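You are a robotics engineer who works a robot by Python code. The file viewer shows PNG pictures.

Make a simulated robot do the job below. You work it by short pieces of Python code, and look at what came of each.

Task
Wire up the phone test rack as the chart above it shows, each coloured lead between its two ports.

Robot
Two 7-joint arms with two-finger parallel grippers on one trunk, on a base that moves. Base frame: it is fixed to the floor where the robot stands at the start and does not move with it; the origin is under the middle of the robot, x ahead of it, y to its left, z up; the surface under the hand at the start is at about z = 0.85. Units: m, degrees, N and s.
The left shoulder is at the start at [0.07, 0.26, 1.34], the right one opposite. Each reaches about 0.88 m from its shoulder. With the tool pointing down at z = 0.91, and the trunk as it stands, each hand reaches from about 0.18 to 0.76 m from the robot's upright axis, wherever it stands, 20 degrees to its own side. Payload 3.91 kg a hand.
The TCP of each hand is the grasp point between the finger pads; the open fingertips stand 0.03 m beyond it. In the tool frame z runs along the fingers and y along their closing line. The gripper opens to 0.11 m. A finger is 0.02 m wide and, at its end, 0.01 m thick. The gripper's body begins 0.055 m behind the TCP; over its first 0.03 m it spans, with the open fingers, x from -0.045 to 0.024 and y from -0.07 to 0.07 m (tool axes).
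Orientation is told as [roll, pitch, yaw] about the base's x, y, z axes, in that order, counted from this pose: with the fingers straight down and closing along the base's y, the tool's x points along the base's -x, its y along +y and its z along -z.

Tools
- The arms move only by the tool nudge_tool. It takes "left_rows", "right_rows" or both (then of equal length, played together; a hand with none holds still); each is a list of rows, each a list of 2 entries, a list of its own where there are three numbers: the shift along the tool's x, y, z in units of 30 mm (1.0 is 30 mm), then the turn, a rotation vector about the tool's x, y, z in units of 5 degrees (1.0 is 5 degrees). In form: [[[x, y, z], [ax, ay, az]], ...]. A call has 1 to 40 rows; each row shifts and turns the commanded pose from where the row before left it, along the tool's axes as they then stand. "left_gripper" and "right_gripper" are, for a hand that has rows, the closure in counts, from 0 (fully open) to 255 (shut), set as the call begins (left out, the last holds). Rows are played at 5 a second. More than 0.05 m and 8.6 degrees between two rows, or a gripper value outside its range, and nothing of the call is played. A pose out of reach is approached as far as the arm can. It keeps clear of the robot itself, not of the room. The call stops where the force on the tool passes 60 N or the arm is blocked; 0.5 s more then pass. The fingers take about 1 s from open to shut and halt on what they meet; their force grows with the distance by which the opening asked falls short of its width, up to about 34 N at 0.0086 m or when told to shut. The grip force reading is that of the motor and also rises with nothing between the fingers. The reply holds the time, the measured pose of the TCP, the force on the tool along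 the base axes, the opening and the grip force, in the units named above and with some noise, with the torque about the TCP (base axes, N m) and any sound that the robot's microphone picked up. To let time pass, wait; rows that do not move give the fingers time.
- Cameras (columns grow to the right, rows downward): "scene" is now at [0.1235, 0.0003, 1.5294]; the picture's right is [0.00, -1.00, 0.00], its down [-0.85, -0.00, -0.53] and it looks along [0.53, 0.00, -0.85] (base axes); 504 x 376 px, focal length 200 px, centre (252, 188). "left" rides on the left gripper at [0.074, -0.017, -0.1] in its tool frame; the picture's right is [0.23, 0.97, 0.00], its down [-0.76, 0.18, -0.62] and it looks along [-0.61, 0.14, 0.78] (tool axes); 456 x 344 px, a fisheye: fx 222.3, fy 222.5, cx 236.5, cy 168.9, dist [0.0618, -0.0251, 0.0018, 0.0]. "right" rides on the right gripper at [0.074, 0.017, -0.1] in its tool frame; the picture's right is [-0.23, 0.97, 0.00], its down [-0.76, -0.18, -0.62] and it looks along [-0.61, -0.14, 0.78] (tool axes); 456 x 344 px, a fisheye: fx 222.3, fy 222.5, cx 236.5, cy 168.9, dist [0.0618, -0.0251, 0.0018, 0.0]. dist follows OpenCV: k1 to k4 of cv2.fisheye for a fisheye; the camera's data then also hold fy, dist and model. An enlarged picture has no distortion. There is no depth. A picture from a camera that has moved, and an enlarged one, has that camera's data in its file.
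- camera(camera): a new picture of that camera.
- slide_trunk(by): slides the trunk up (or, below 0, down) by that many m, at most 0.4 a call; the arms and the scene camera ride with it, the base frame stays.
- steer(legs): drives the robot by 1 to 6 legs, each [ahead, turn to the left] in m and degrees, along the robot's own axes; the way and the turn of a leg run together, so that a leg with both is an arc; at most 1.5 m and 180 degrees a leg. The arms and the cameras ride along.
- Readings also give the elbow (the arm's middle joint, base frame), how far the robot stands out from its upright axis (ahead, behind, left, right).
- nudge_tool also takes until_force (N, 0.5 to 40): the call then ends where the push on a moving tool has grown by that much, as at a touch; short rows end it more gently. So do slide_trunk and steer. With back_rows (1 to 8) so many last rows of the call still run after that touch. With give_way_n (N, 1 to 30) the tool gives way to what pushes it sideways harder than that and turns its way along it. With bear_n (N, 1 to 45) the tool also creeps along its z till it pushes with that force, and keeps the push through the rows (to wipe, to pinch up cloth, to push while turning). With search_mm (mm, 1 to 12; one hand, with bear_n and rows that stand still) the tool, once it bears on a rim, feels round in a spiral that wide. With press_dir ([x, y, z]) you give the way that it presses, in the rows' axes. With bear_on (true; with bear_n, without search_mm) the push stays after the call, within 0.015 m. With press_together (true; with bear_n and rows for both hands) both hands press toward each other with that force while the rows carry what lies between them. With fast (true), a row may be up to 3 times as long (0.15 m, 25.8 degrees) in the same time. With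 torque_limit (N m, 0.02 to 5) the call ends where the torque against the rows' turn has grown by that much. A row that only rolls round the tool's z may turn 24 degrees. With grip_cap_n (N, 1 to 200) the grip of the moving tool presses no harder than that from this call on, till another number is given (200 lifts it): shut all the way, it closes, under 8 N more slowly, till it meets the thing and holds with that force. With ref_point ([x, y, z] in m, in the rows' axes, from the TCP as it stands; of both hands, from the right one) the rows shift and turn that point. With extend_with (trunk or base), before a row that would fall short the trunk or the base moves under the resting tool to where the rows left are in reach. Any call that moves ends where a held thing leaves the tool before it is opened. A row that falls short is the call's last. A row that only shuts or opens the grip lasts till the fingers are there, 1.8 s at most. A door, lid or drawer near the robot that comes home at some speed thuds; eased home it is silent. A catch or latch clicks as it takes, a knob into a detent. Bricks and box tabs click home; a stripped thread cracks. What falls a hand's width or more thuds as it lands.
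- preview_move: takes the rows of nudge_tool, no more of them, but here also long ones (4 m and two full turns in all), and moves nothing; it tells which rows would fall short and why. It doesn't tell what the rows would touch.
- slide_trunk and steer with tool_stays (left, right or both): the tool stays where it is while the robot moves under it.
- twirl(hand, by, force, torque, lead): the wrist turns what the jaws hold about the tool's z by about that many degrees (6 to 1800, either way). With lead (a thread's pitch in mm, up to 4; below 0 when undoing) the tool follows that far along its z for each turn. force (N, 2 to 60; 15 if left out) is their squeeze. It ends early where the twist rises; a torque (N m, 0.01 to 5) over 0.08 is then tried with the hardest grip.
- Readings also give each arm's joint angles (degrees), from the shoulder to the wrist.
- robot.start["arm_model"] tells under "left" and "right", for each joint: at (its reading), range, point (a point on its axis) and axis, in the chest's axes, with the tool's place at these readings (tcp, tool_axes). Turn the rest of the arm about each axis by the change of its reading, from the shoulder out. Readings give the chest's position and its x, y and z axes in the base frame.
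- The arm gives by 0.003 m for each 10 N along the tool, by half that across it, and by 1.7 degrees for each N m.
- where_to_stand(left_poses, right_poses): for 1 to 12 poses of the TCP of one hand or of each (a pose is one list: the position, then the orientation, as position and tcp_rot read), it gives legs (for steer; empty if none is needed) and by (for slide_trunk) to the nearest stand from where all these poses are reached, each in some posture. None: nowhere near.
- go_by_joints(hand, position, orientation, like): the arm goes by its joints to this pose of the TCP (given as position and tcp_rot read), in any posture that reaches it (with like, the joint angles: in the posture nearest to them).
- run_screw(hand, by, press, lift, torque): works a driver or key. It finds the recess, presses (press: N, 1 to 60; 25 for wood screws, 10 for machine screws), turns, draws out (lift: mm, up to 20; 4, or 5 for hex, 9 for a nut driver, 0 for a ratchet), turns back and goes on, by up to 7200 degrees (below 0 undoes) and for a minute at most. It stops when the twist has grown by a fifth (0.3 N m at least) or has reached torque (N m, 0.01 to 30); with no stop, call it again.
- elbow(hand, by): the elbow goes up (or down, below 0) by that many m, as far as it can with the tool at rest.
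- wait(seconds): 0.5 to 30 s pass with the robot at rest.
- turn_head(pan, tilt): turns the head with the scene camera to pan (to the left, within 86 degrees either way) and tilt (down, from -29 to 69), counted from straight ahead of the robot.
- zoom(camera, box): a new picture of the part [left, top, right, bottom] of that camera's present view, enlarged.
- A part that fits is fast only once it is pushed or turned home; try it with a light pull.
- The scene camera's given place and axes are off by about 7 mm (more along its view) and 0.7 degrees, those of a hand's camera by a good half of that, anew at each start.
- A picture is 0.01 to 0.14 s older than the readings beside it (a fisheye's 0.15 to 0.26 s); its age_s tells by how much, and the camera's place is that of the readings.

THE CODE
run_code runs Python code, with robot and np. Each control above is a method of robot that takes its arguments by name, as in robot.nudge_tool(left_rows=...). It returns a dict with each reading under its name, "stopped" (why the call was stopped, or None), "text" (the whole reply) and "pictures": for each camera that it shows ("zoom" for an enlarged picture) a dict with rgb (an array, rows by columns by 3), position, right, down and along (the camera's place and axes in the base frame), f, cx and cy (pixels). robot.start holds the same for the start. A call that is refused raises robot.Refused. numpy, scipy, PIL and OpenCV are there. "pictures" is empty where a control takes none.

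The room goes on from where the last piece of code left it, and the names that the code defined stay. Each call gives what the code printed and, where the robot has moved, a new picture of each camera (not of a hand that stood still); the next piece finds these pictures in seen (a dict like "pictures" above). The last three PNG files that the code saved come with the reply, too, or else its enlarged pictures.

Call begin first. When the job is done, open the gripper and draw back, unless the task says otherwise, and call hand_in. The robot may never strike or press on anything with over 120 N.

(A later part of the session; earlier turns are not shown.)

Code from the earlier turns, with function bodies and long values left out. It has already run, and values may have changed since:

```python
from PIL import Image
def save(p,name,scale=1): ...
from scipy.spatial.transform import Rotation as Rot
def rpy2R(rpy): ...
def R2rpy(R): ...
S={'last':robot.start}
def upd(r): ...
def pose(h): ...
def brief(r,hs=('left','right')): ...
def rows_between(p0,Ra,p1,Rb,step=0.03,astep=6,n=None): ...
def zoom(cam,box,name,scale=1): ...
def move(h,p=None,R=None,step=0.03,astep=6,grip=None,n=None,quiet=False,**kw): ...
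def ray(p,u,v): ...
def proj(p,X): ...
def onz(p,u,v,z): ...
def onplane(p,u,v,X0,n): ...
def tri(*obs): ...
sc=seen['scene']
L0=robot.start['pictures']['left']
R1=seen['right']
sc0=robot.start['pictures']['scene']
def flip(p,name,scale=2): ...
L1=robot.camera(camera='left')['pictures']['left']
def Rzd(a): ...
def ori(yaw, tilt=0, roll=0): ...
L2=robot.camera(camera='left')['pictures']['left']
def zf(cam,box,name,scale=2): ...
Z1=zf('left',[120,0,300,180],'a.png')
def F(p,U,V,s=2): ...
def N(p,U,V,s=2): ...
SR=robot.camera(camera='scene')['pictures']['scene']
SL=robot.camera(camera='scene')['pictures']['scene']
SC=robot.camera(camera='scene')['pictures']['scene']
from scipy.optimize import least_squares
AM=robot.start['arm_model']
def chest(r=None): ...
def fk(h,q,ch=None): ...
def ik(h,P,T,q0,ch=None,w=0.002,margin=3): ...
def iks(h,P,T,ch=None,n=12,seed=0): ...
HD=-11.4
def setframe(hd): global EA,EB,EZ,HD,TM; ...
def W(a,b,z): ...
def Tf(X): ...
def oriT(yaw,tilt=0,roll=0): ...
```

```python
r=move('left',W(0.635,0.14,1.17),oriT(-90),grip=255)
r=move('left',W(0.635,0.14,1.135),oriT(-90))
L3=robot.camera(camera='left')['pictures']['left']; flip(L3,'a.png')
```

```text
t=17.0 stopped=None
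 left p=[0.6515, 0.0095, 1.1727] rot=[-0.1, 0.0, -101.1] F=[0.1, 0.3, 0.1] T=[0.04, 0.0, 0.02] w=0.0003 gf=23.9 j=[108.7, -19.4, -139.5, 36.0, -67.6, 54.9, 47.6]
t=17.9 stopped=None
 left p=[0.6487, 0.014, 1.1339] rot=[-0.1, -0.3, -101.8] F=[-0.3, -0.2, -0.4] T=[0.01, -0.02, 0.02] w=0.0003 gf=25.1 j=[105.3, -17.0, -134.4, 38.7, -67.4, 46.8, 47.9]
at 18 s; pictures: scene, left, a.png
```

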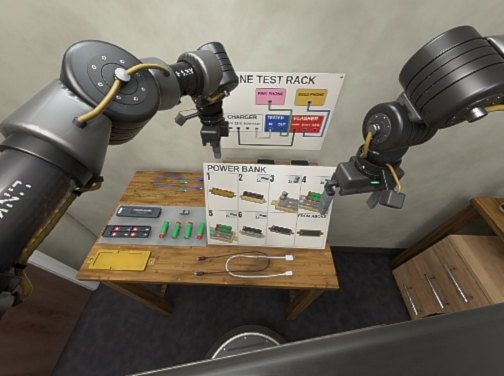

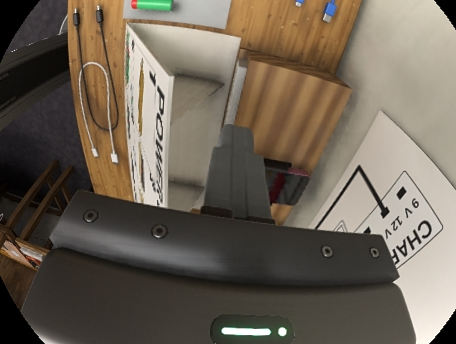

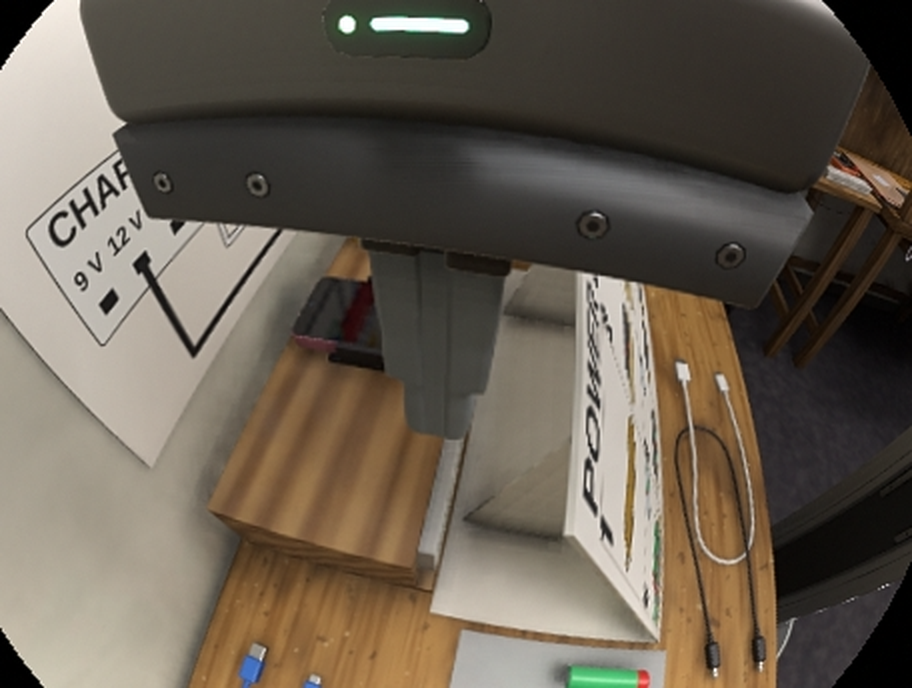

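```python
ZR=[[0,0,0],[0,0,0]]
def move(h,p=None,R=None,step=0.03,astep=6,grip=None,n=None,quiet=False,settle=2,**kw):
    p0,Ra=pose(h)
    if p is None: p=p0
    if R is None: R=Ra
    rows=rows_between(p0,Ra,p,R,step,astep,n)+[ZR]*settle
    r=None
    while rows:
        a={h+'_rows':rows[:40]}; rows=rows[40:]
        if grip is not None: a[h+'_gripper']=grip
        r=upd(robot.nudge_tool(**a,**kw))
        if r['stopped']: break
    if not quiet: bt(r,h)
    return r
def bt(r,h):
    print('t=%.1f %s %s T-pos=%s rot=%s F=%s Tq=%s w=%s gf=%s j=%s'%(r['time'],r['stopped'],h,Tf(r[h+'_position']),r[h+'_tcp_rot'],np.round(Tf(r[h+'_wrist_force']),1),np.round(Tf(r[h+'_torque']),2),r[h+'_gripper_width'],r[h+'_gripper_force'],r[h+'_joint angles']))
    for k in r:
        if 'sound' in k or 'heard' in k: print('   SOUND',k,r[k])
X,e=tri(F(L3,567,535),N(SC,405.5,324),(L0,81,77)); print(Tf(X),e)
r=move('left',W(0.592,0.14,1.135),oriT(-90),step=0.002,until_force=4)
print(r['text'])
L4=robot.camera(camera='left')['pictures']['left']; flip(L4,'a.png')
```

```text
[0.5924 0.1786 1.1149] [1.9, 1.6, 2.3]
t=22.7 None left T-pos=[0.5929 0.1394 1.1357] rot=[0.0, 0.0, -101.2] F=[0.1 0.4 0.3] Tq=[-0.   -0.04  0.03] w=0.0003 gf=24.4 j=[107.8, -7.6, -119.5, 59.8, -70.7, 31.0, 56.8]
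time: 22.7
left_position: [0.6088, 0.0195, 1.1357]
left_tcp_rot: [0.0, 0.0, -101.2]
left_wrist_force: [0.2, 0.4, 0.3]
left_mean force: [1.32, -0.08, 0.55]
left_torque: [-0.01, -0.04, 0.03]
left_gripper_width: 0.0003
left_gripper_force: 24.4
left_joint angles: [107.8, -7.6, -119.5, 59.8, -70.7, 31.0, 56.8]
left_elbow: [0.4285, 0.1857, 1.4393]
right_position: [0.3632, -0.2775, 1.1831]
right_tcp_rot: [0.0, 0.1, -0.1]
right_wrist_force: [-0.9, 0.3, 0.0]
right_mean force: [0.1, 0.07, 0.13]
right_torque: [0.0, -0.01, -0.03]
right_gripper_width: 0.1097
right_gripper_force: 0.0
right_joint angles: [115.5, 46.7, -96.1, 143.5, -83.3, 20.5, -172.8]
right_elbow: [0.3263, -0.512, 1.46]
left joints allow a turn about the tool's z of: [250.0, -120.0]
trunk travel left (down, up): [-0.85, 0.09]
robot x, y, heading: [-0.0017, -0.0002, -0.1]
stands out: [0.669, 0.284, 0.324, 0.583]
chest position: [-0.0006, -0.0002, 1.3424]
chest axes: [[1.0, 0.0, -0.0003], [0.0, 1.0, 0.0002], [0.0003, -0.0002, 1.0]]
head pan, tilt: [-10.0, 49.9]
at 23 s; pictures: scene, left, a.png
```

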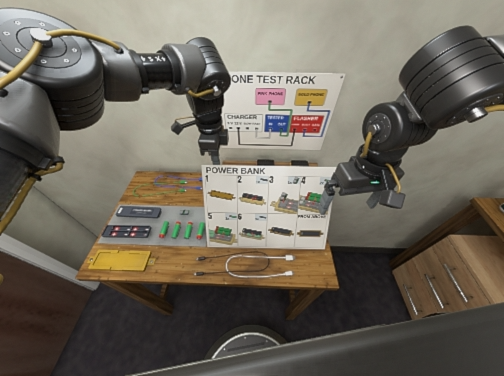

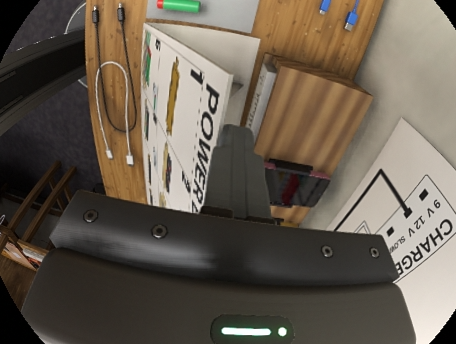

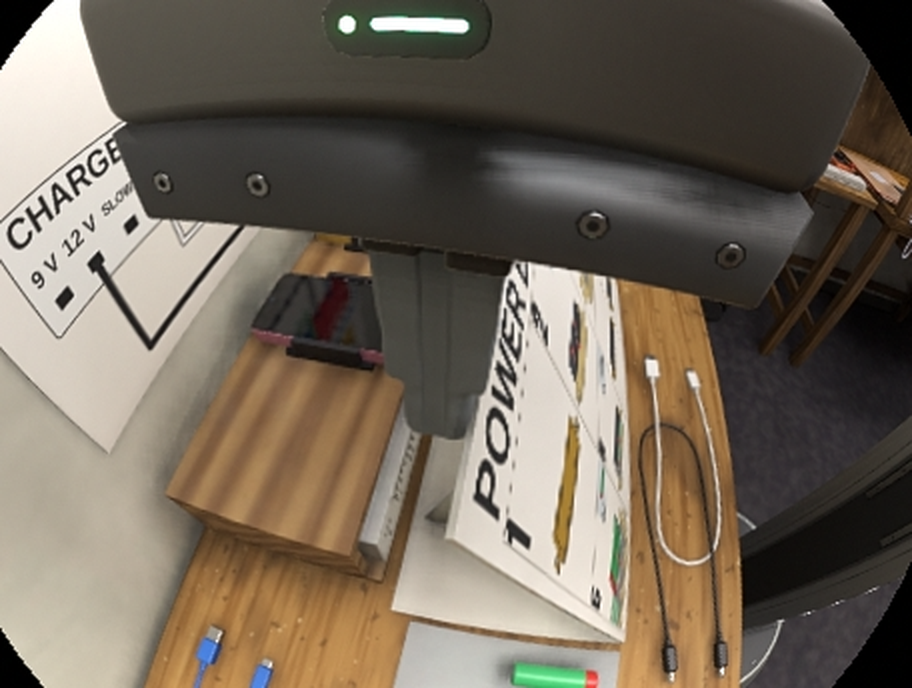

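```python
r=move('left',W(0.625,0.14,1.135),oriT(-90),step=0.003)
L5=robot.camera(camera='left')['pictures']['left']; flip(L5,'a.png')
SC2=robot.camera(camera='scene')['pictures']['scene']
for n,(u,v) in dict(TL=(405.5,324),BL=(415,488),BR=(649,499)).items():
    print(n,Tf(onz(SC,u/2,v/2,1.115 if n=='TL' else 0.865)))
d=np.abs(SC2['rgb'].astype(int)-SC['rgb'].astype(int)).sum(2)
Image.fromarray(np.clip(d[140:300,170:360],0,255).astype(np.uint8)).resize((950,800)).save('b.png')
def chest_at(a,b,z,hd=None):
    hd=HD if hd is None else hd
    return (W(a,b,z),Rzd(hd))
# candidate grasps: in-plane swing
def gR(sw,side):
    # tool z down along the board, swung in the board's plane by sw toward -b (sw>0)
    R=oriT(0,-30,90*side)
    n=Rot.from_euler('z',HD,degrees=True).apply([-0.866,0,0.5])
    return Rot.from_rotvec(n*np.radians(sw)).as_matrix()@R
for h,side,sws in (('left',1,(0,20,40,60)),('right',-1,(0,-20,-40,-60)),('right',1,(0,-20,-40))):
  for sw in sws:
    R=gR(sw,side)
    for a0 in (0,0.08):
        s=iks(h,W(0.585,-0.03,1.108),R,chest_at(a0,0,1.34),n=6)
        print(h,side,sw,a0,Tf(R[:,2]),len(s),np.round(s[0]) if s else '')
```

```text
t=25.4 None left T-pos=[0.6248 0.1413 1.1341] rot=[0.0, 0.0, -101.4] F=[1.  0.2 0.1] Tq=[ 0.02 -0.04  0.01] w=0.0003 gf=24.4 j=[105.9, -14.9, -129.1, 43.2, -69.8, 41.6, 48.9]
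TL [0.5926 0.177  1.115 ]
BL [0.4354 0.1783 0.865 ]
BR [ 0.4252 -0.2352  0.865 ]
left 1 0 0 [-0.5   -0.    -0.866] 0 
left 1 0 0.08 [-0.5   -0.    -0.866] 1 [ 110.  -18. -141.   62.  -43.   72.   89.]
left 1 20 0 [-0.4698 -0.342  -0.8138] 1 [ 101.  -11. -138.   43.  -38.   76.   87.]
left 1 20 0.08 [-0.4698 -0.342  -0.8138] 1 [ 102.    1. -117.   72.  -50.   52.   89.]
left 1 40 0 [-0.383  -0.6428 -0.6634] 1 [  93.    5. -111.   56.  -44.   57.   83.]
left 1 40 0.08 [-0.383  -0.6428 -0.6634] 1 [  94.   15. -109.   84.  -35.   40.   97.]
left 1 60 0 [-0.25  -0.866 -0.433] 1 [  84.   17. -100.   70.  -27.   45.   92.]
left 1 60 0.08 [-0.25  -0.866 -0.433] 1 [  83.   25. -101.   92.  -22.   31.   98.]
right -1 0 0 [-0.5   -0.    -0.866] 0 
right -1 0 0.08 [-0.5   -0.    -0.866] 1 [ 110.  -10. -136.   68.  -57.   64.   77.]
right -1 -20 0 [-0.4698  0.342  -0.8138] 4 [  82.   -6. -134.   16.   81.  112. -169.]
right -1 -20 0.08 [-0.4698  0.342  -0.8138] 1 [ 103.    9. -117.   79.  -53.   51.   84.]
right -1 -40 0 [-0.383   0.6428 -0.6634] 1 [  93.   12. -107.   59.  -54.   56.   73.]
right -1 -40 0.08 [-0.383   0.6428 -0.6634] 1 [  96.   22. -111.   89.  -35.   42.   94.]
right -1 -60 0 [-0.25   0.866 -0.433] 1 [  85.   24. -102.   73.  -27.   49.   90.]
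right -1 -60 0.08 [-0.25   0.866 -0.433] 1 [ 83.  33. -99.  95. -26.  35.  93.]
right 1 0 0 [-0.5   -0.    -0.866] 0 
right 1 0 0.08 [-0.5   -0.    -0.866] 3 [ 108.  -10. -132.   65.  -65.   63. -109.]
right 1 -20 0 [-0.4698  0.342  -0.8138] 4 [ 102.   -4. -136.   51.  -45.   73. -103.]
right 1 -20 0.08 [-0.4698  0.342  -0.8138] 4 [  92.    9.  -95.   70.  -81.   39. -111.]
right 1 -40 0 [-0.383   0.6428 -0.6634] 4 [  89.    9.  -97.   52.  -70.   51. -119.]
right 1 -40 0.08 [-0.383   0.6428 -0.6634] 4 [  77.   21.  -72.   81.  -76.   28. -106.]
at 25 s; pictures: scene, left, a.png, b.png
```

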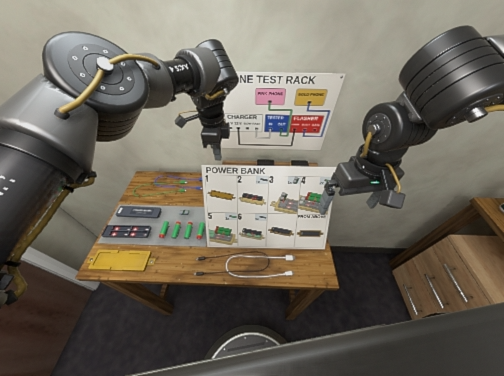

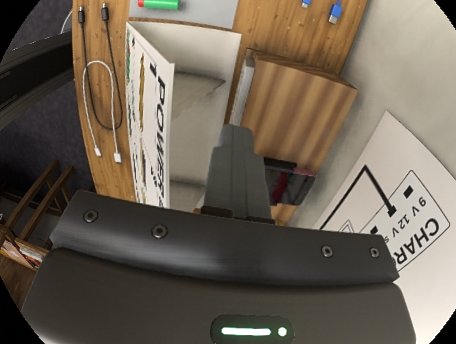

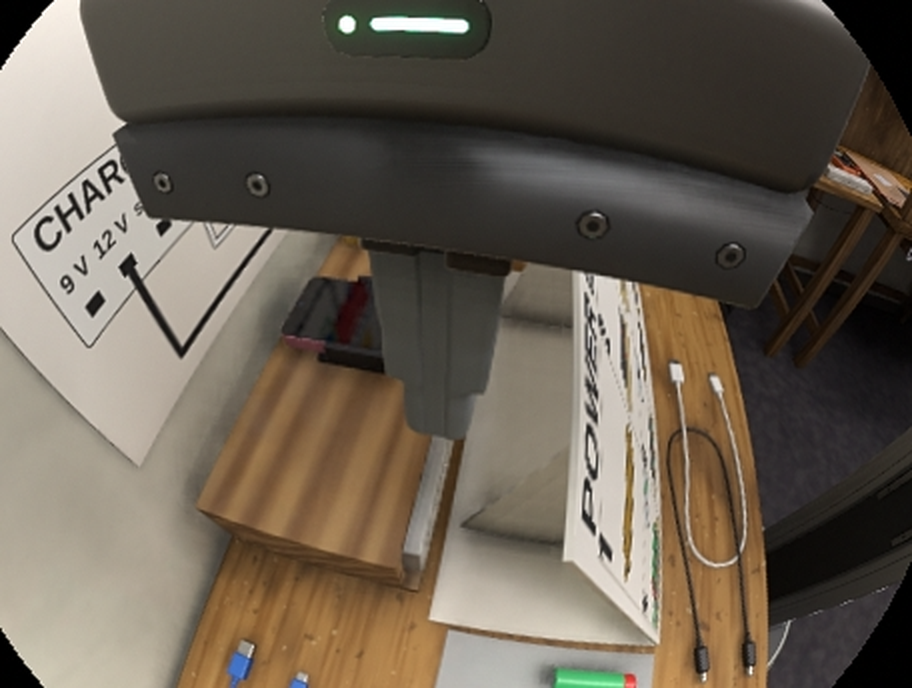

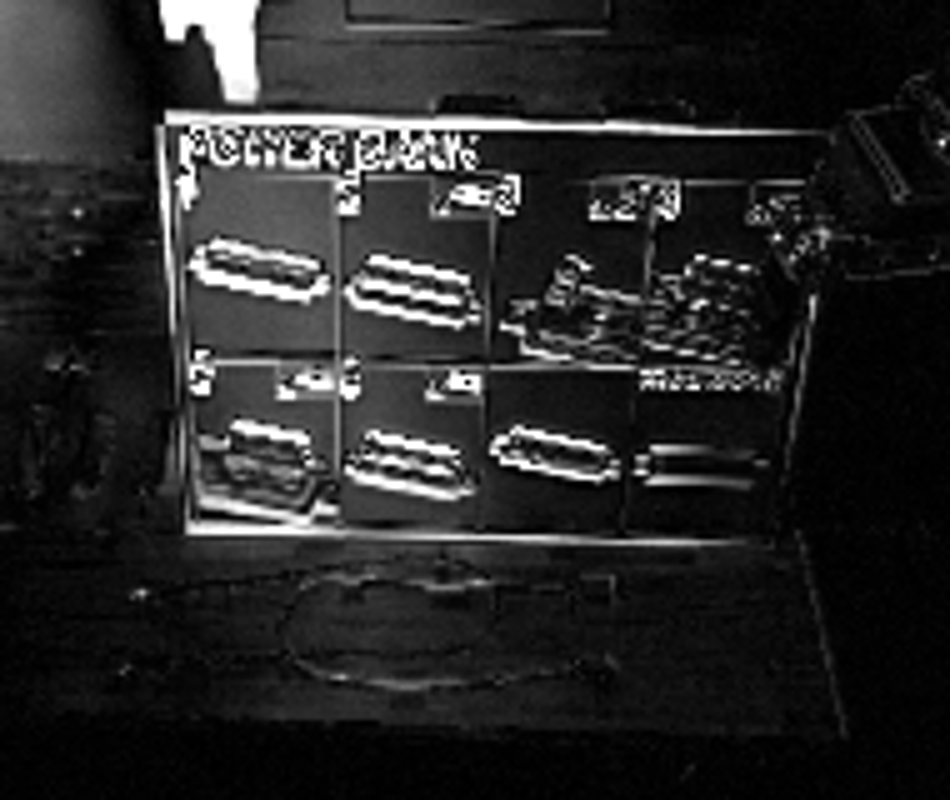

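```python
STAND0=dict(TL=np.array([0.5924,0.178,1.115]),BL=np.array([0.4354,0.178,0.865]),BR=np.array([0.4252,-0.235,0.865]))
r=move('left',W(0.62,0.14,1.21),oriT(-90))
r=move('left',W(0.53,0.2,1.22),oriT(-90),grip=0)
r=upd(robot.steer(legs=[[0,-11.4],[0.08,0]])); print(r['text'])
r=upd(robot.turn_head(pan=0,tilt=50))
```

```text
t=26.7 None left T-pos=[0.6201 0.1394 1.2094] rot=[0.0, 0.0, -101.3] F=[-0.3  0.5  1.3] Tq=[-0.03  0.03  0.02] w=0.0003 gf=24.5 j=[114.7, -16.2, -133.4, 44.1, -70.4, 52.0, 48.8]
t=28.3 None left T-pos=[0.5306 0.2001 1.2195] rot=[0.0, -0.2, -101.3] F=[ 0.1  1.  -0.1] Tq=[ 0.01 -0.01 -0.01] w=0.1096 gf=0.0 j=[121.3, 7.0, -116.9, 85.2, -70.0, 32.9, 65.4]
time: 30.8
left_position: [0.6497, -0.0372, 1.2165]
left_tcp_rot: [0.1, 0.1, -113.1]
left_wrist_force: [0.6, 0.2, -0.1]
left_torque: [-0.03, 0.05, 0.0]
left_gripper_width: 0.1096
left_gripper_force: 0.0
left_joint angles: [121.4, 6.9, -116.9, 85.6, -69.9, 32.4, 65.3]
left_elbow: [0.5301, 0.178, 1.5257]
right_position: [0.3842, -0.3613, 1.1811]
right_tcp_rot: [0.0, 0.1, -11.4]
right_wrist_force: [0.6, -0.1, 0.0]
right_torque: [0.01, 0.04, 0.0]
right_gripper_width: 0.1097
right_gripper_force: 0.2
right_joint angles: [115.8, 46.6, -95.9, 143.6, -83.4, 20.8, -172.6]
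right_elbow: [0.2958, -0.5846, 1.4604]
trunk travel left (down, up): [-0.85, 0.09]
robot x, y, heading: [0.0801, -0.015, -11.1]
stands out: [0.635, 0.284, 0.352, 0.583]
chest position: [0.0843, -0.0178, 1.3399]
chest axes: [[0.9803, -0.1972, -0.0045], [0.1972, 0.9804, 0.0], [0.0044, -0.0009, 1.0]]
head pan, tilt: [-10.0, 49.9]
at 32 s; pictures: scene, right, left
```

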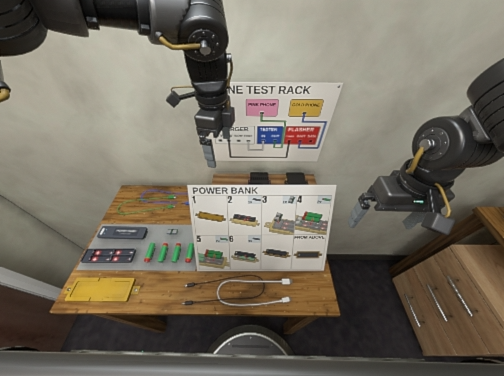

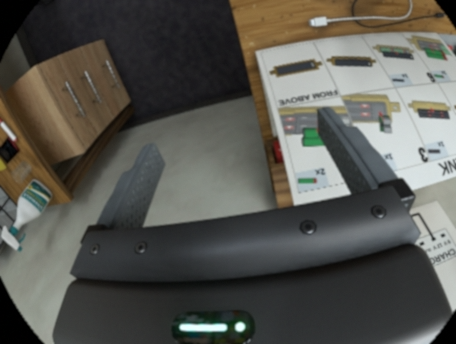

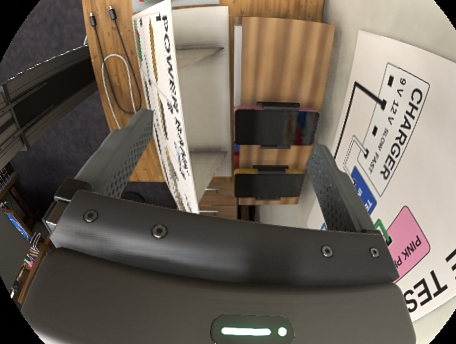

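```python
SZ=zoom('scene',[175,165,355,300],'a.png',2)
LZ=zf('left',[110,0,330,220],'b.png')
R2=robot.camera(camera='right')['pictures']['right']; flip(R2,'c.png')
```

```text
at 32 s; pictures: a.png, b.png, c.png
```

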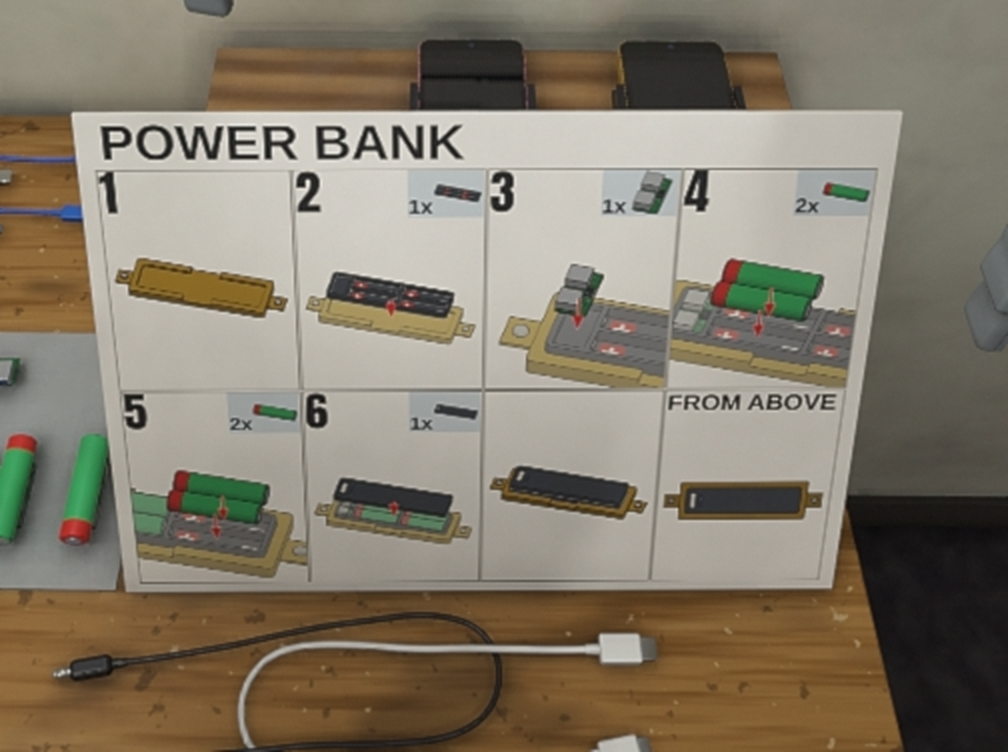

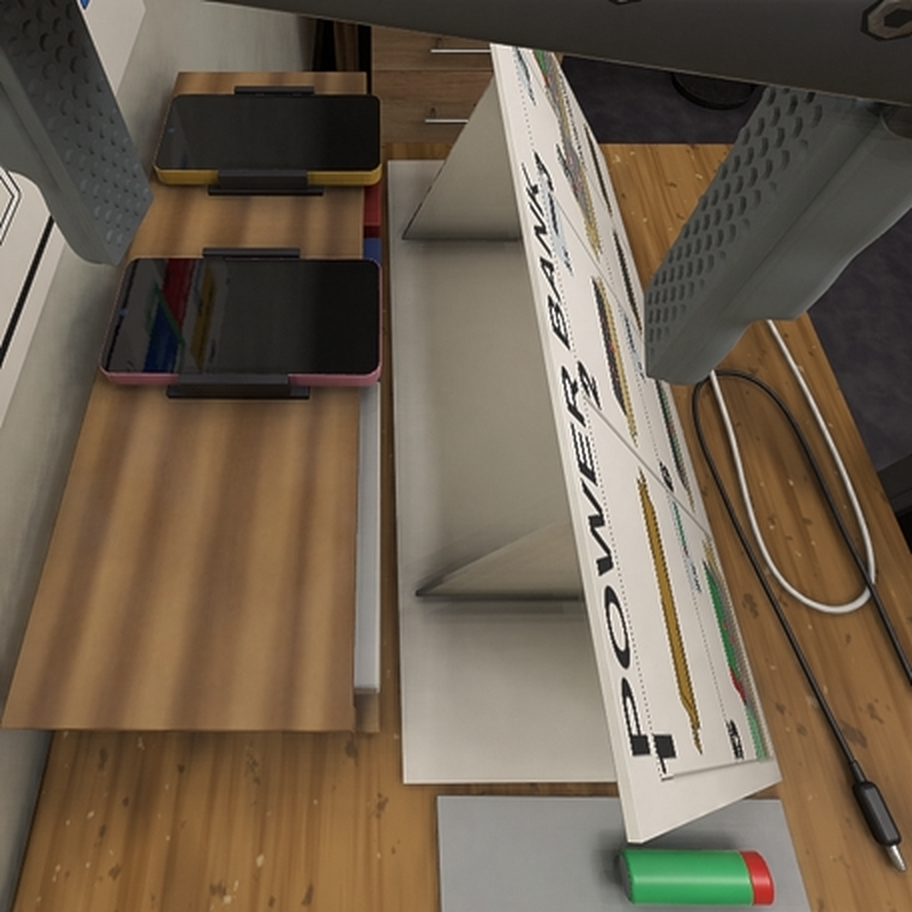

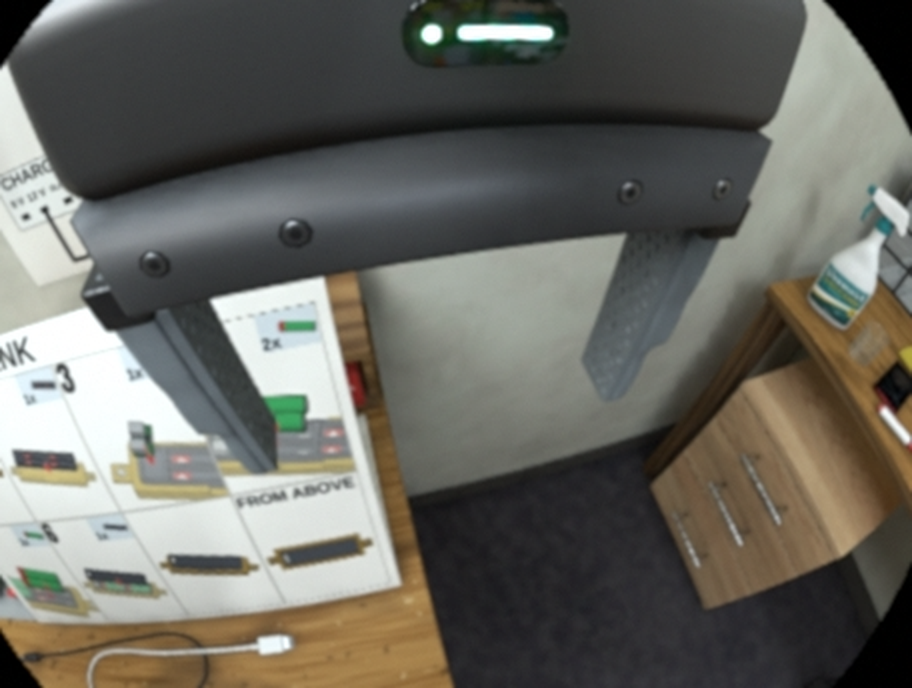

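```python
for n,o in dict(TL=[N(SZ,72,112),F(LZ,637,842)],TR=[N(SZ,902,112),F(LZ,497,44)],BL=[N(SZ,127,592),F(LZ,780,782)],BR=[N(SZ,832,588),F(R2,401,586)],rackBL=[N(SZ,217,49),F(LZ,0,727)],rackBR=[N(SZ,777,54),F(LZ,178,73)]).items():
    X,e=tri(*o); print(n,Tf(X),e)
for n,(u,v) in dict(benchFR=(952,484),benchBR=(897,350),benchFront=(660,408),phoneL=(797,415),phoneB=(793,378),scopeF=(690,343),scopeF2=(770,358),solder=(610,322),solder2=(667,337),strip=(826,437)).items():
    print(n,[Tf(onz(SR,u/2,v/2,z))[:2] for z in (0.8,0.9)])
print(Tf(tri(F(R2,771,284),N(SC,943,397))[0]))
```

```text
TL [0.582  0.1823 1.1143] [1.5, 1.5]
TR [ 0.5856 -0.22    1.0553] [49.9, 49.9]
BL [0.431  0.1818 0.8503] [0.0, 0.0]
BR [ 0.4396 -0.2416  0.8432] [4.4, 4.4]
rackBL [0.81   0.1667 0.9228] [2.9, 2.9]
rackBR [ 0.8167 -0.2697  0.9148] [2.2, 2.2]
benchFR [array([-0.5675, -0.9899]), array([-0.4806, -0.8685])]
benchBR [array([-0.573 , -1.5549]), array([-0.4853, -1.3589])]
benchFront [array([ 0.0572, -0.948 ]), array([ 0.0616, -0.8322])]
phoneL [array([-0.2708, -1.0817]), array([-0.2231, -0.9482])]
phoneB [array([-0.2689, -1.2494]), array([-0.2215, -1.0938])]
scopeF [array([ 0.0231, -1.3017]), array([ 0.032 , -1.1391])]
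scopeF2 [array([-0.2097, -1.3275]), array([-0.1701, -1.1615])]
solder [array([ 0.2903, -1.3109]), array([ 0.2639, -1.1471])]
solder2 [array([ 0.096, -1.304]), array([ 0.0952, -1.1411])]
strip [array([-0.331 , -1.0263]), array([-0.2754, -0.9002])]
[ 0.7358 -1.0007  0.8014]
at 32 s; pictures: none, as the robot has not moved
```

```python
TR=Tf(onz(SZ,451,56,1.114)); TL=Tf(onz(SZ,36,56,1.114)); print(TL,TR)
mid=(TL+TR)/2; mid[0]+=0.582-TL[0]; mid[1]+=0.182-TL[1]; print(mid)
up=np.array([0.5,0,0.866])
G=mid-0.012*up+np.array([0.0015,0,-0.001])
RG=gR(22,1)
pre=W(*G)-0.075*RG[:,2]
print(robot.preview_move(left_rows=rows_between(*pose('left'),pre,RG,n=4))['text'])
r=move('left',pre,RG,grip=130)
L6=robot.camera(camera='left')['pictures']['left']; flip(L6,'a.png')
```

```text
[0.5825 0.1809 1.114 ] [ 0.5823 -0.2378  1.114 ]
[ 0.5819 -0.0274  1.114 ]
every row is in reach
t=34.1 None left T-pos=[0.6096 0.0009 1.1638] rot=[-31.7, -18.9, -90.0] F=[0.2 0.4 0.1] Tq=[ 0.   -0.01 -0.02] w=0.0531 gf=0.0 j=[103.2, 3.4, -108.3, 65.3, -68.7, 54.7, 74.4]
at 34 s; pictures: scene, left, a.png
```

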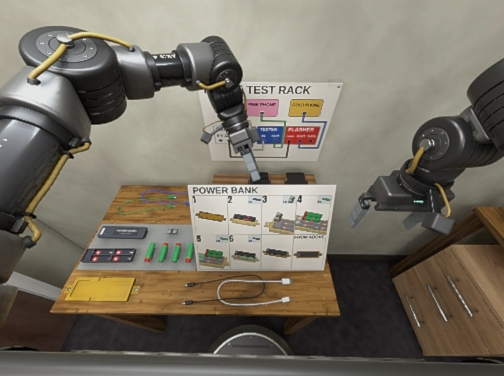

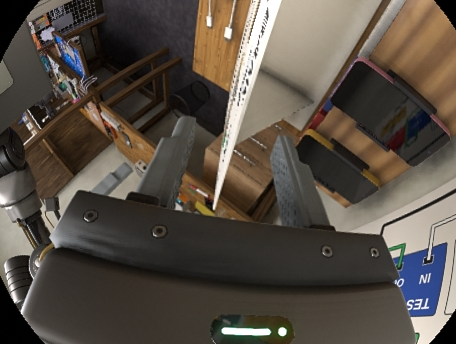

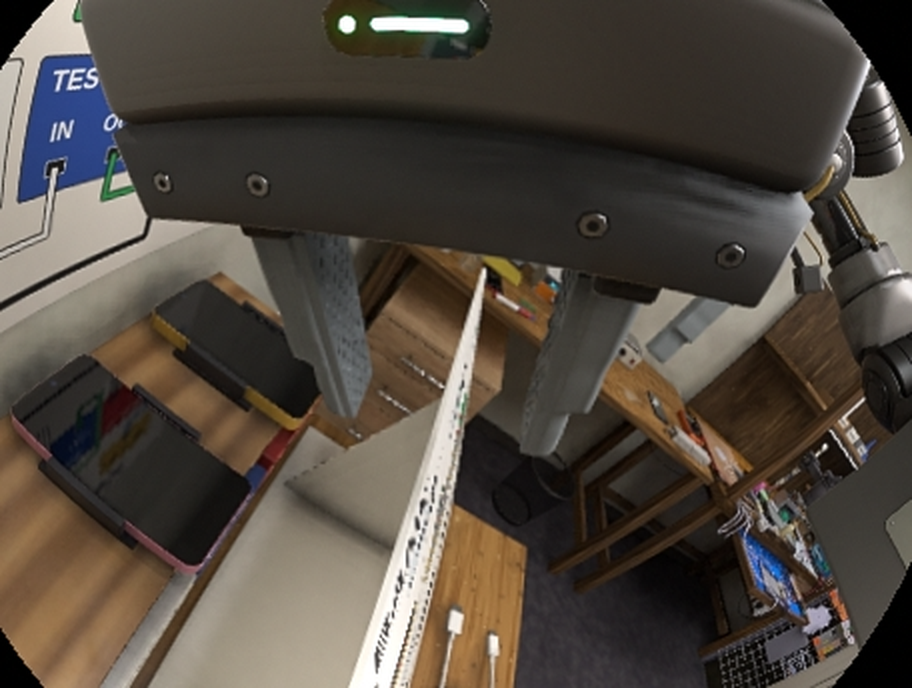

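```python
r=move('left',W(*G),RG,step=0.01,until_force=5)
r=move('left',grip=255,settle=6)
PG,RGm=pose('left')
r=move('left',PG+W(-0.003,0,0.025),step=0.005)
r=upd(robot.wait(seconds=0.6)); print(r['left_wrist_force'],r['left_torque'], r.get('left_mean force'))
L6=robot.camera(camera='left')['pictures']['left']; flip(L6,'a.png')
```

```text
t=37.6 None left T-pos=[ 0.5776 -0.0262  1.1018] rot=[-32.3, -18.8, -89.9] F=[-0.   0.2 -0.1] Tq=[ 0.   -0.01  0.04] w=0.0531 gf=0.0 j=[95.1, 3.6, -103.3, 71.3, -65.7, 43.8, 80.4]
t=40.4 None left T-pos=[ 0.5779 -0.0261  1.1022] rot=[-32.1, -18.7, -90.0] F=[-0.1 -0.1 -0.2] Tq=[ 0.01 -0.14  0.  ] w=0.003 gf=34.0 j=[95.2, 3.7, -103.2, 71.6, -65.7, 43.5, 80.4]
t=42.3 None left T-pos=[ 0.5761 -0.0257  1.1291] rot=[-32.1, -18.7, -90.0] F=[-0.5  0.2 -2.1] Tq=[ 0.   -0.15  0.  ] w=0.003 gf=33.8 j=[97.3, 4.6, -101.2, 73.5, -67.3, 44.3, 81.9]
[-0.1, -0.3, -2.5] [-0.03, -0.16, 0.0] [0.01, -0.08, -2.68]
at 43 s; pictures: scene, left, a.png
```

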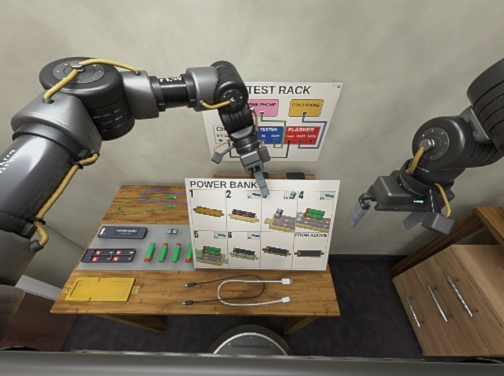

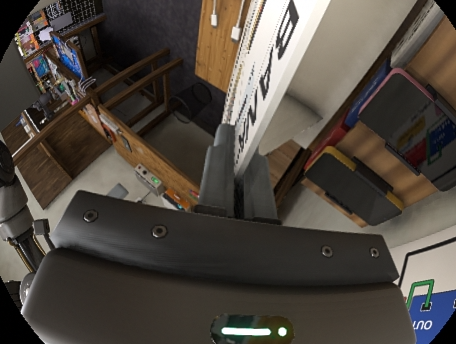

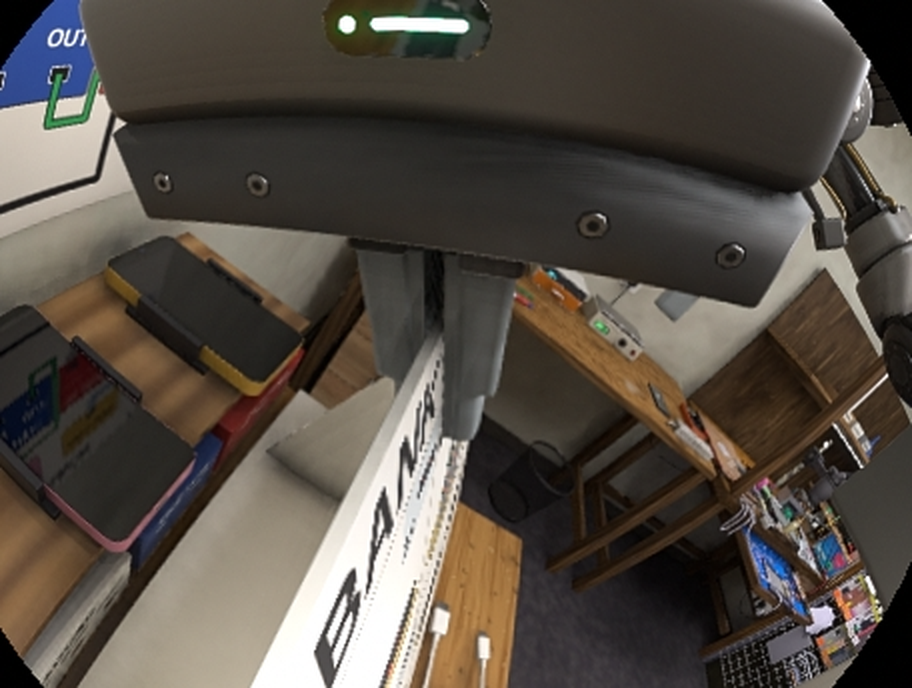

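```python
STAND_GRIP=(PG.copy(),RGm.copy())
r=move('right',W(0.46,-0.42,1.22),oriT(-50))
r=move('left',W(0.565,-0.026,1.25),RGm,step=0.015)
r=upd(robot.steer(legs=[[-0.07,0]])); bt(r,'left')
```

```text
t=45.3 None right T-pos=[ 0.4605 -0.4199  1.2211] rot=[-0.2, 0.2, -61.5] F=[-0.2 -0.1 -0.1] Tq=[0.02 0.02 0.02] w=0.1097 gf=0.0 j=[146.1, 61.5, -132.0, 128.4, -82.8, 24.7, -160.8]
t=47.5 None left T-pos=[ 0.5654 -0.0279  1.2505] rot=[-32.2, -18.8, -89.9] F=[-0.   0.2 -1.7] Tq=[ 0.01 -0.14  0.01] w=0.003 gf=34.1 j=[110.4, 5.1, -99.2, 75.5, -69.5, 55.5, 87.4]
t=49.2 None left T-pos=[ 0.4955 -0.0273  1.2516] rot=[-32.2, -18.8, -89.9] F=[ 1.   0.7 -2.6] Tq=[ 0.   -0.2   0.02] w=0.003 gf=34.4 j=[110.4, 5.2, -99.1, 75.7, -69.5, 55.3, 87.5]
at 49 s; pictures: scene, right, left
```

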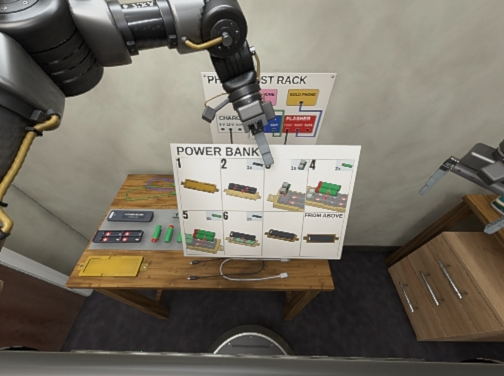

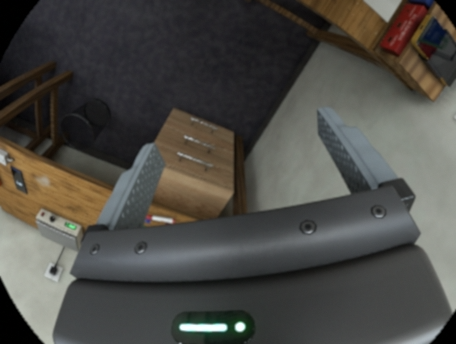

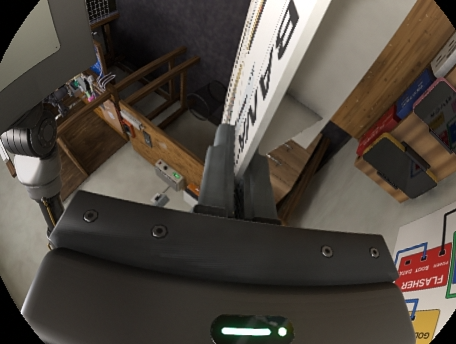

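```python
r=upd(robot.steer(legs=[[0,-90]])); bt(r,'left')
r=upd(robot.steer(legs=[[0.3,0]])); bt(r,'left'); print(r['robot x, y, heading'],Tf(r['chest position']))
r=upd(robot.turn_head(pan=0,tilt=45))
SB=robot.camera(camera='scene')['pictures']['scene']; save(SB,'a.png',2)
RB=robot.camera(camera='right')['pictures']['right']; flip(RB,'b.png')
```

```text
t=53.8 None left T-pos=[-0.0159 -0.4856  1.2513] rot=[-32.2, -18.9, -179.7] F=[-0.3  0.3 -1.7] Tq=[-0.18 -0.02 -0.02] w=0.003 gf=33.9 j=[110.4, 5.2, -99.0, 75.7, -69.6, 55.4, 87.4]
t=56.0 None left T-pos=[-0.0137 -0.7827  1.2532] rot=[-32.0, -18.7, -179.7] F=[-0.4  0.2 -2.8] Tq=[-0.16  0.02  0.02] w=0.003 gf=33.9 j=[110.4, 5.2, -99.0, 75.7, -69.6, 55.3, 87.5]
[-0.0489, -0.2959, -101.2] [ 0.0109 -0.2973  1.3392]
at 57 s; pictures: scene, right, left, a.png, b.png
```

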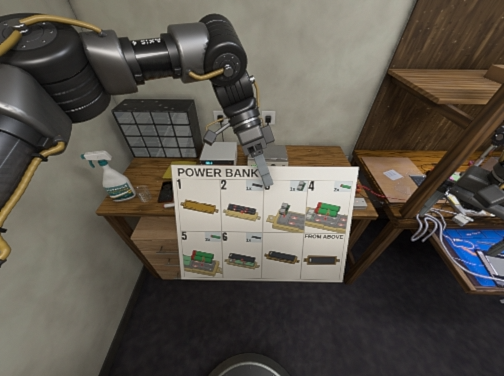

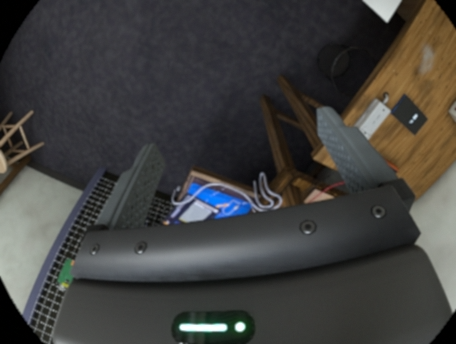

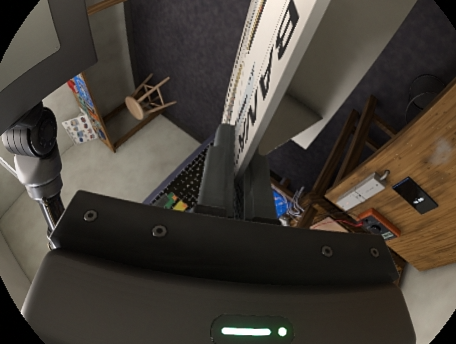

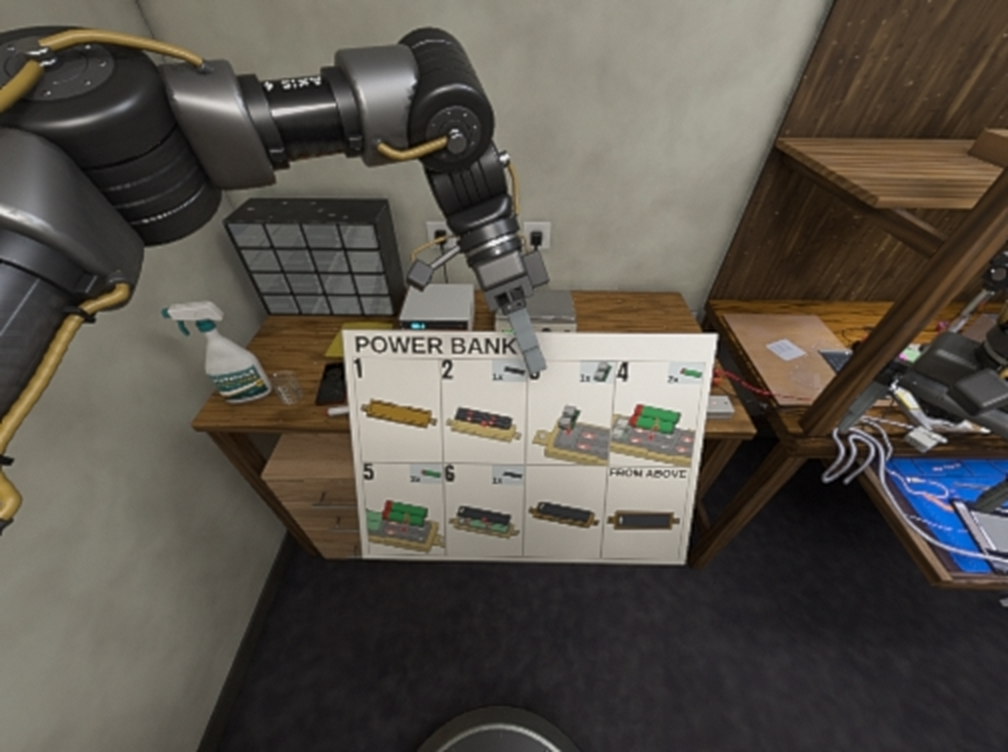

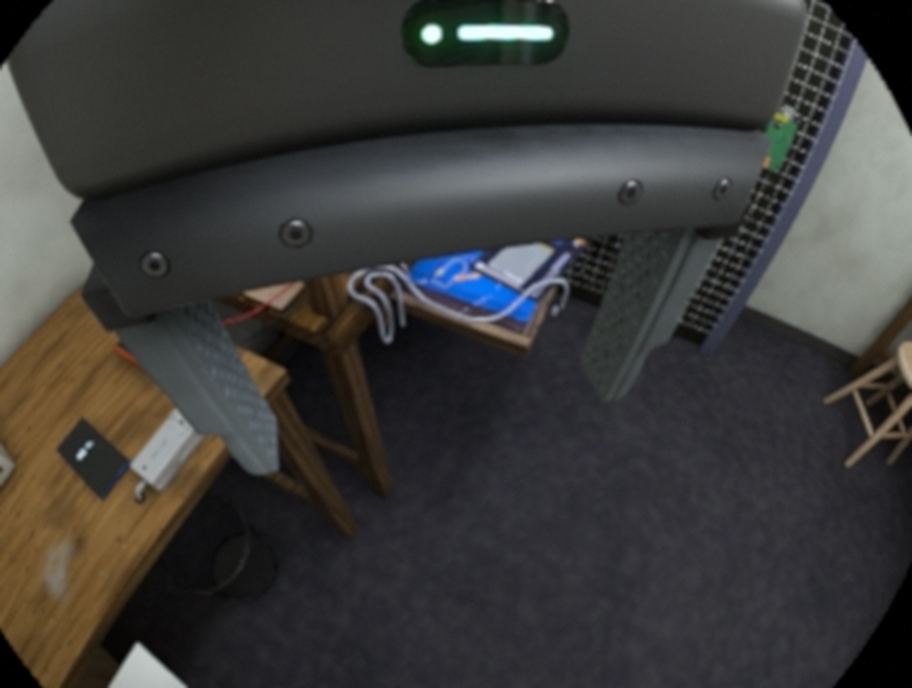

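```python
LB=seen['left']
for n,o in dict(benchFR=[N(SB,755,430),N(SR,952,484),F(RB,287,374)],benchFL=[N(SB,193,425),F(R2,771,284),N(SC,943,397)],benchBR=[N(SB,683,294),N(SR,897,350)],stain=[N(SR,741,397),F(RB,57,565),(LB,441,150)],phoneFL=[N(SR,797,413),F(RB,103,498),(LB,392,186)],post=[N(SB,805,437),F(RB,335,340)],penL=[N(SB,329,411),F(R2,882,411)]).items():
    X,e=tri(*o); print(n,Tf(X),e)
print(Tf(S['last']['right_elbow']),Tf(S['last']['right_position']),S['last']['stands out'])
Z=zoom('scene',[255,130,375,220],'a.png',2)
ZZ=zf('left',[330,90,456,280],'b.png')
```

```text
benchFR [-0.5819 -1.0231  0.7797] [2.8, 8.2, 8.4]
benchFL [ 0.7511 -1.0265  0.7861] [5.3, 13.4, 18.4]
benchBR [-0.607  -1.6299  0.7619] [0.5, 0.5]
stain [-0.1352 -1.1352  0.7807] [13.4, 11.0, 3.4]
phoneFL [-0.2715 -1.095   0.8296] [26.9, 11.6, 21.9]
post [-0.6135 -0.9419  0.8669] [0.8, 0.8]
penL [ 0.4358 -1.0601  0.8046] [0.0, 0.0]
[-0.5706 -0.5016  1.4916] [-0.4081 -0.682   1.2191] [0.633, 0.284, 0.334, 0.661]
at 57 s; pictures: a.png, b.png
```

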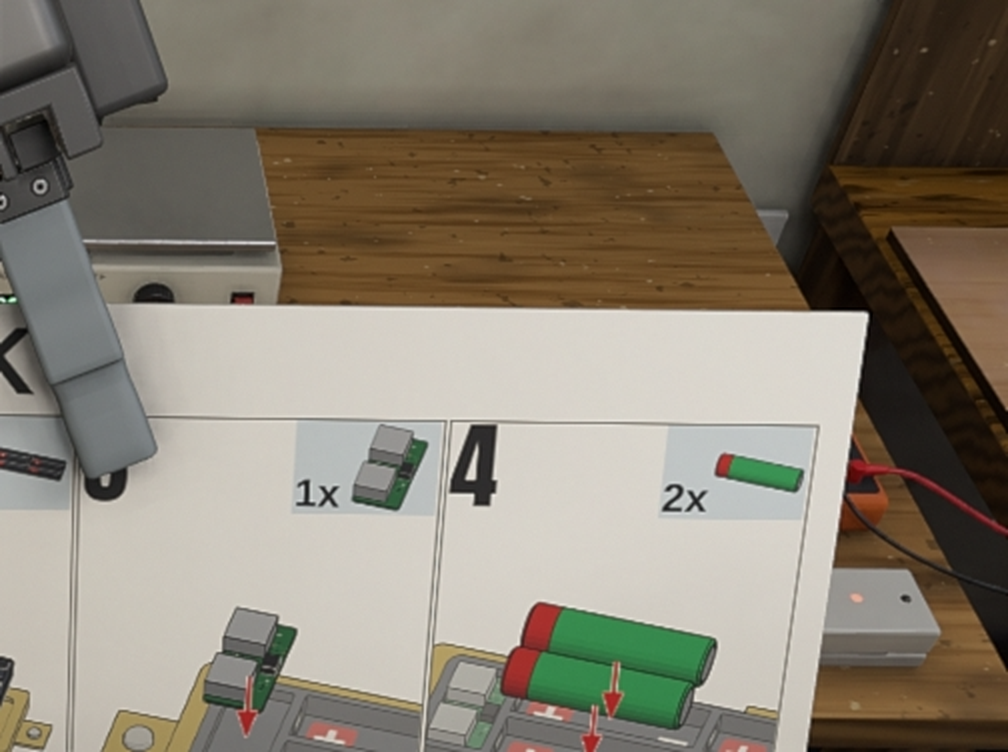

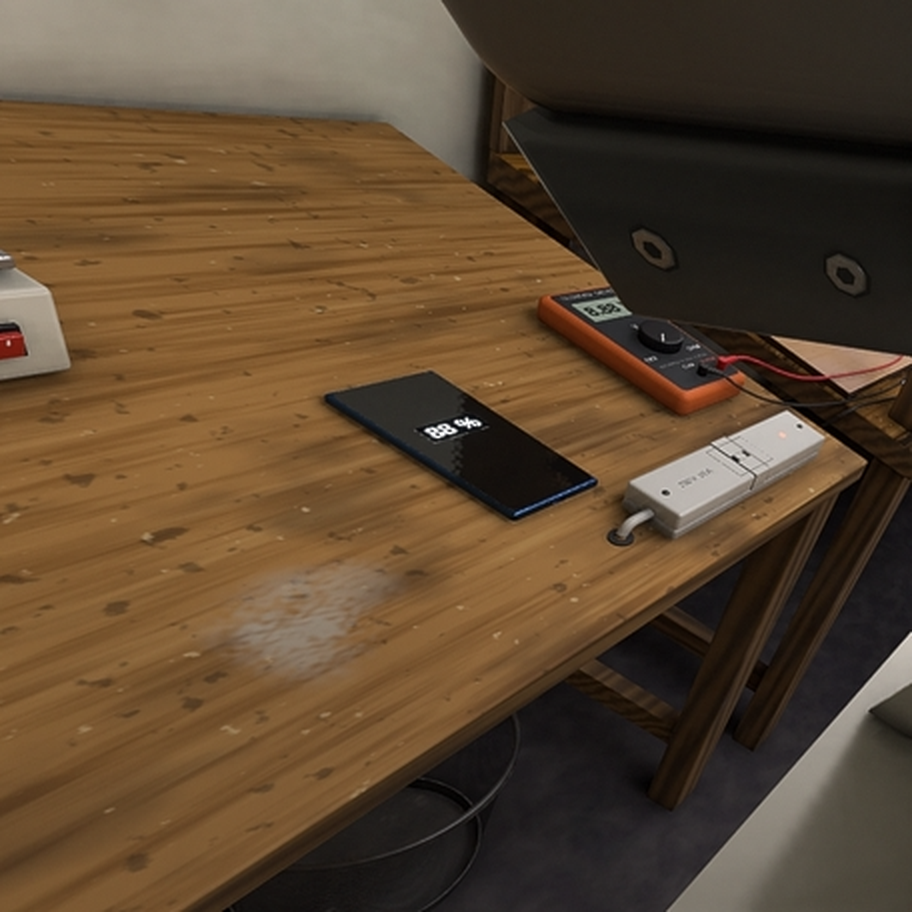

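```python
c,C=chest()
for rel,tilt,roll in (((0.42,-0.36,-0.12),70,0),((0.42,-0.36,-0.12),70,90),((0.42,-0.36,-0.12),70,-90),((0.42,-0.36,-0.12),30,0)):
    P=c+C@np.array(rel); R=ori(-101.2,tilt,roll)
    for q in iks('right',P,R,n=8)[:5]:
        p,_,pts=fk('right',q); print(rel,tilt,roll,np.round(q),'elbow',C.T@(pts[3]-c))
```

```text
at 57 s; pictures: none, as the robot has not moved
```

```python
for rel,tilt,roll in (((0.5,-0.36,-0.22),80,0),((0.5,-0.36,-0.22),80,90),((0.5,-0.36,-0.22),80,-90),((0.48,-0.36,-0.25),35,0),((0.48,-0.36,-0.2),20,0)):
    P=c+C@np.array(rel); R=ori(-101.2,tilt,roll)
    for q in iks('right',P,R,n=8)[:5]:
        p,_,pts=fk('right',q); print(rel,tilt,roll,np.round(q),'elbow',C.T@(pts[3]-c))
```

```text
(0.5, -0.36, -0.22) 80 0 [ -7.  23.  12. 136. -19. -47.  37.] elbow [ 0.0549 -0.4154 -0.3461]
(0.5, -0.36, -0.22) 80 0 [ 39.  66. -90. 136.  69. -45.  29.] elbow [ 0.1835 -0.5941 -0.1403]
(0.5, -0.36, -0.22) 80 0 [  99.   44. -143.  137.  -81. -109. -152.] elbow [ 0.3572 -0.5075  0.0197]
(0.5, -0.36, -0.22) 80 0 [ -3.  53. -26. 136.  30. -46.  32.] elbow [ 0.0862 -0.5546 -0.2391]
(0.5, -0.36, -0.22) 80 0 [ 13.  -8.  53. 137. -79. -44.  42.] elbow [ 0.1722 -0.2322 -0.3644]
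(0.5, -0.36, -0.22) 80 90 [ 41.  66. -93. 136.  71. -45. 119.] elbow [ 0.1879 -0.5939 -0.1371]
(0.5, -0.36, -0.22) 80 90 [ -1.  55. -30. 136.  34. -46. 122.] elbow [ 0.093  -0.5614 -0.2299]
(0.5, -0.36, -0.22) 80 90 [  99.   44. -142.  137.  -81. -109.  -62.] elbow [ 0.3571 -0.5076  0.0195]
(0.5, -0.36, -0.22) 80 -90 [ -9.  39.  -5. 136.   6. -47. -56.] elbow [ 0.0557 -0.4951 -0.2979]
(0.5, -0.36, -0.22) 80 -90 [ 45.  66. -98. 136.  73. -45. -62.] elbow [ 0.1948 -0.5936 -0.1317]
(0.5, -0.36, -0.22) 80 -90 [ 21.  65. -65. 136.  57. -46. -60.] elbow [ 0.1477 -0.5903 -0.1705]
(0.5, -0.36, -0.22) 80 -90 [ -9.  31.   4. 136.  -7. -47. -54.] elbow [ 0.0512 -0.456  -0.3246]
(0.5, -0.36, -0.22) 80 -90 [ 12.  -7.  51. 137. -78. -45. -48.] elbow [ 0.1669 -0.2365 -0.3661]
(0.48, -0.36, -0.25) 35 0 [ 77.  64. -78. 135. -81. -36. 156.] elbow [ 0.2613 -0.586  -0.0363]
(0.48, -0.36, -0.25) 35 0 [ 92.  64. -98. 135. -71. -36. 155.] elbow [ 0.2633 -0.5868  0.0022]
(0.48, -0.36, -0.25) 35 0 [105. -16. 116. 135.  81. -36. 150.] elbow [ 0.4321 -0.1833  0.0832]
(0.48, -0.36, -0.25) 35 0 [105. -16. 116. 135.  81. -36. 150.] elbow [ 0.4321 -0.1833  0.0833]
(0.48, -0.36, -0.2) 20 0 [ 107.   59. -101.  128.  -80.   -9.  158.] elbow [ 0.2838 -0.5681  0.0597]
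(0.48, -0.36, -0.2) 20 0 [119. -20. 119. 128.  64.  -8. 166.] elbow [ 0.3956 -0.1562  0.165 ]
(0.48, -0.36, -0.2) 20 0 [119. -20. 119. 128.  64.  -8. 166.] elbow [ 0.3956 -0.1562  0.165 ]
at 57 s; pictures: none, as the robot has not moved
```

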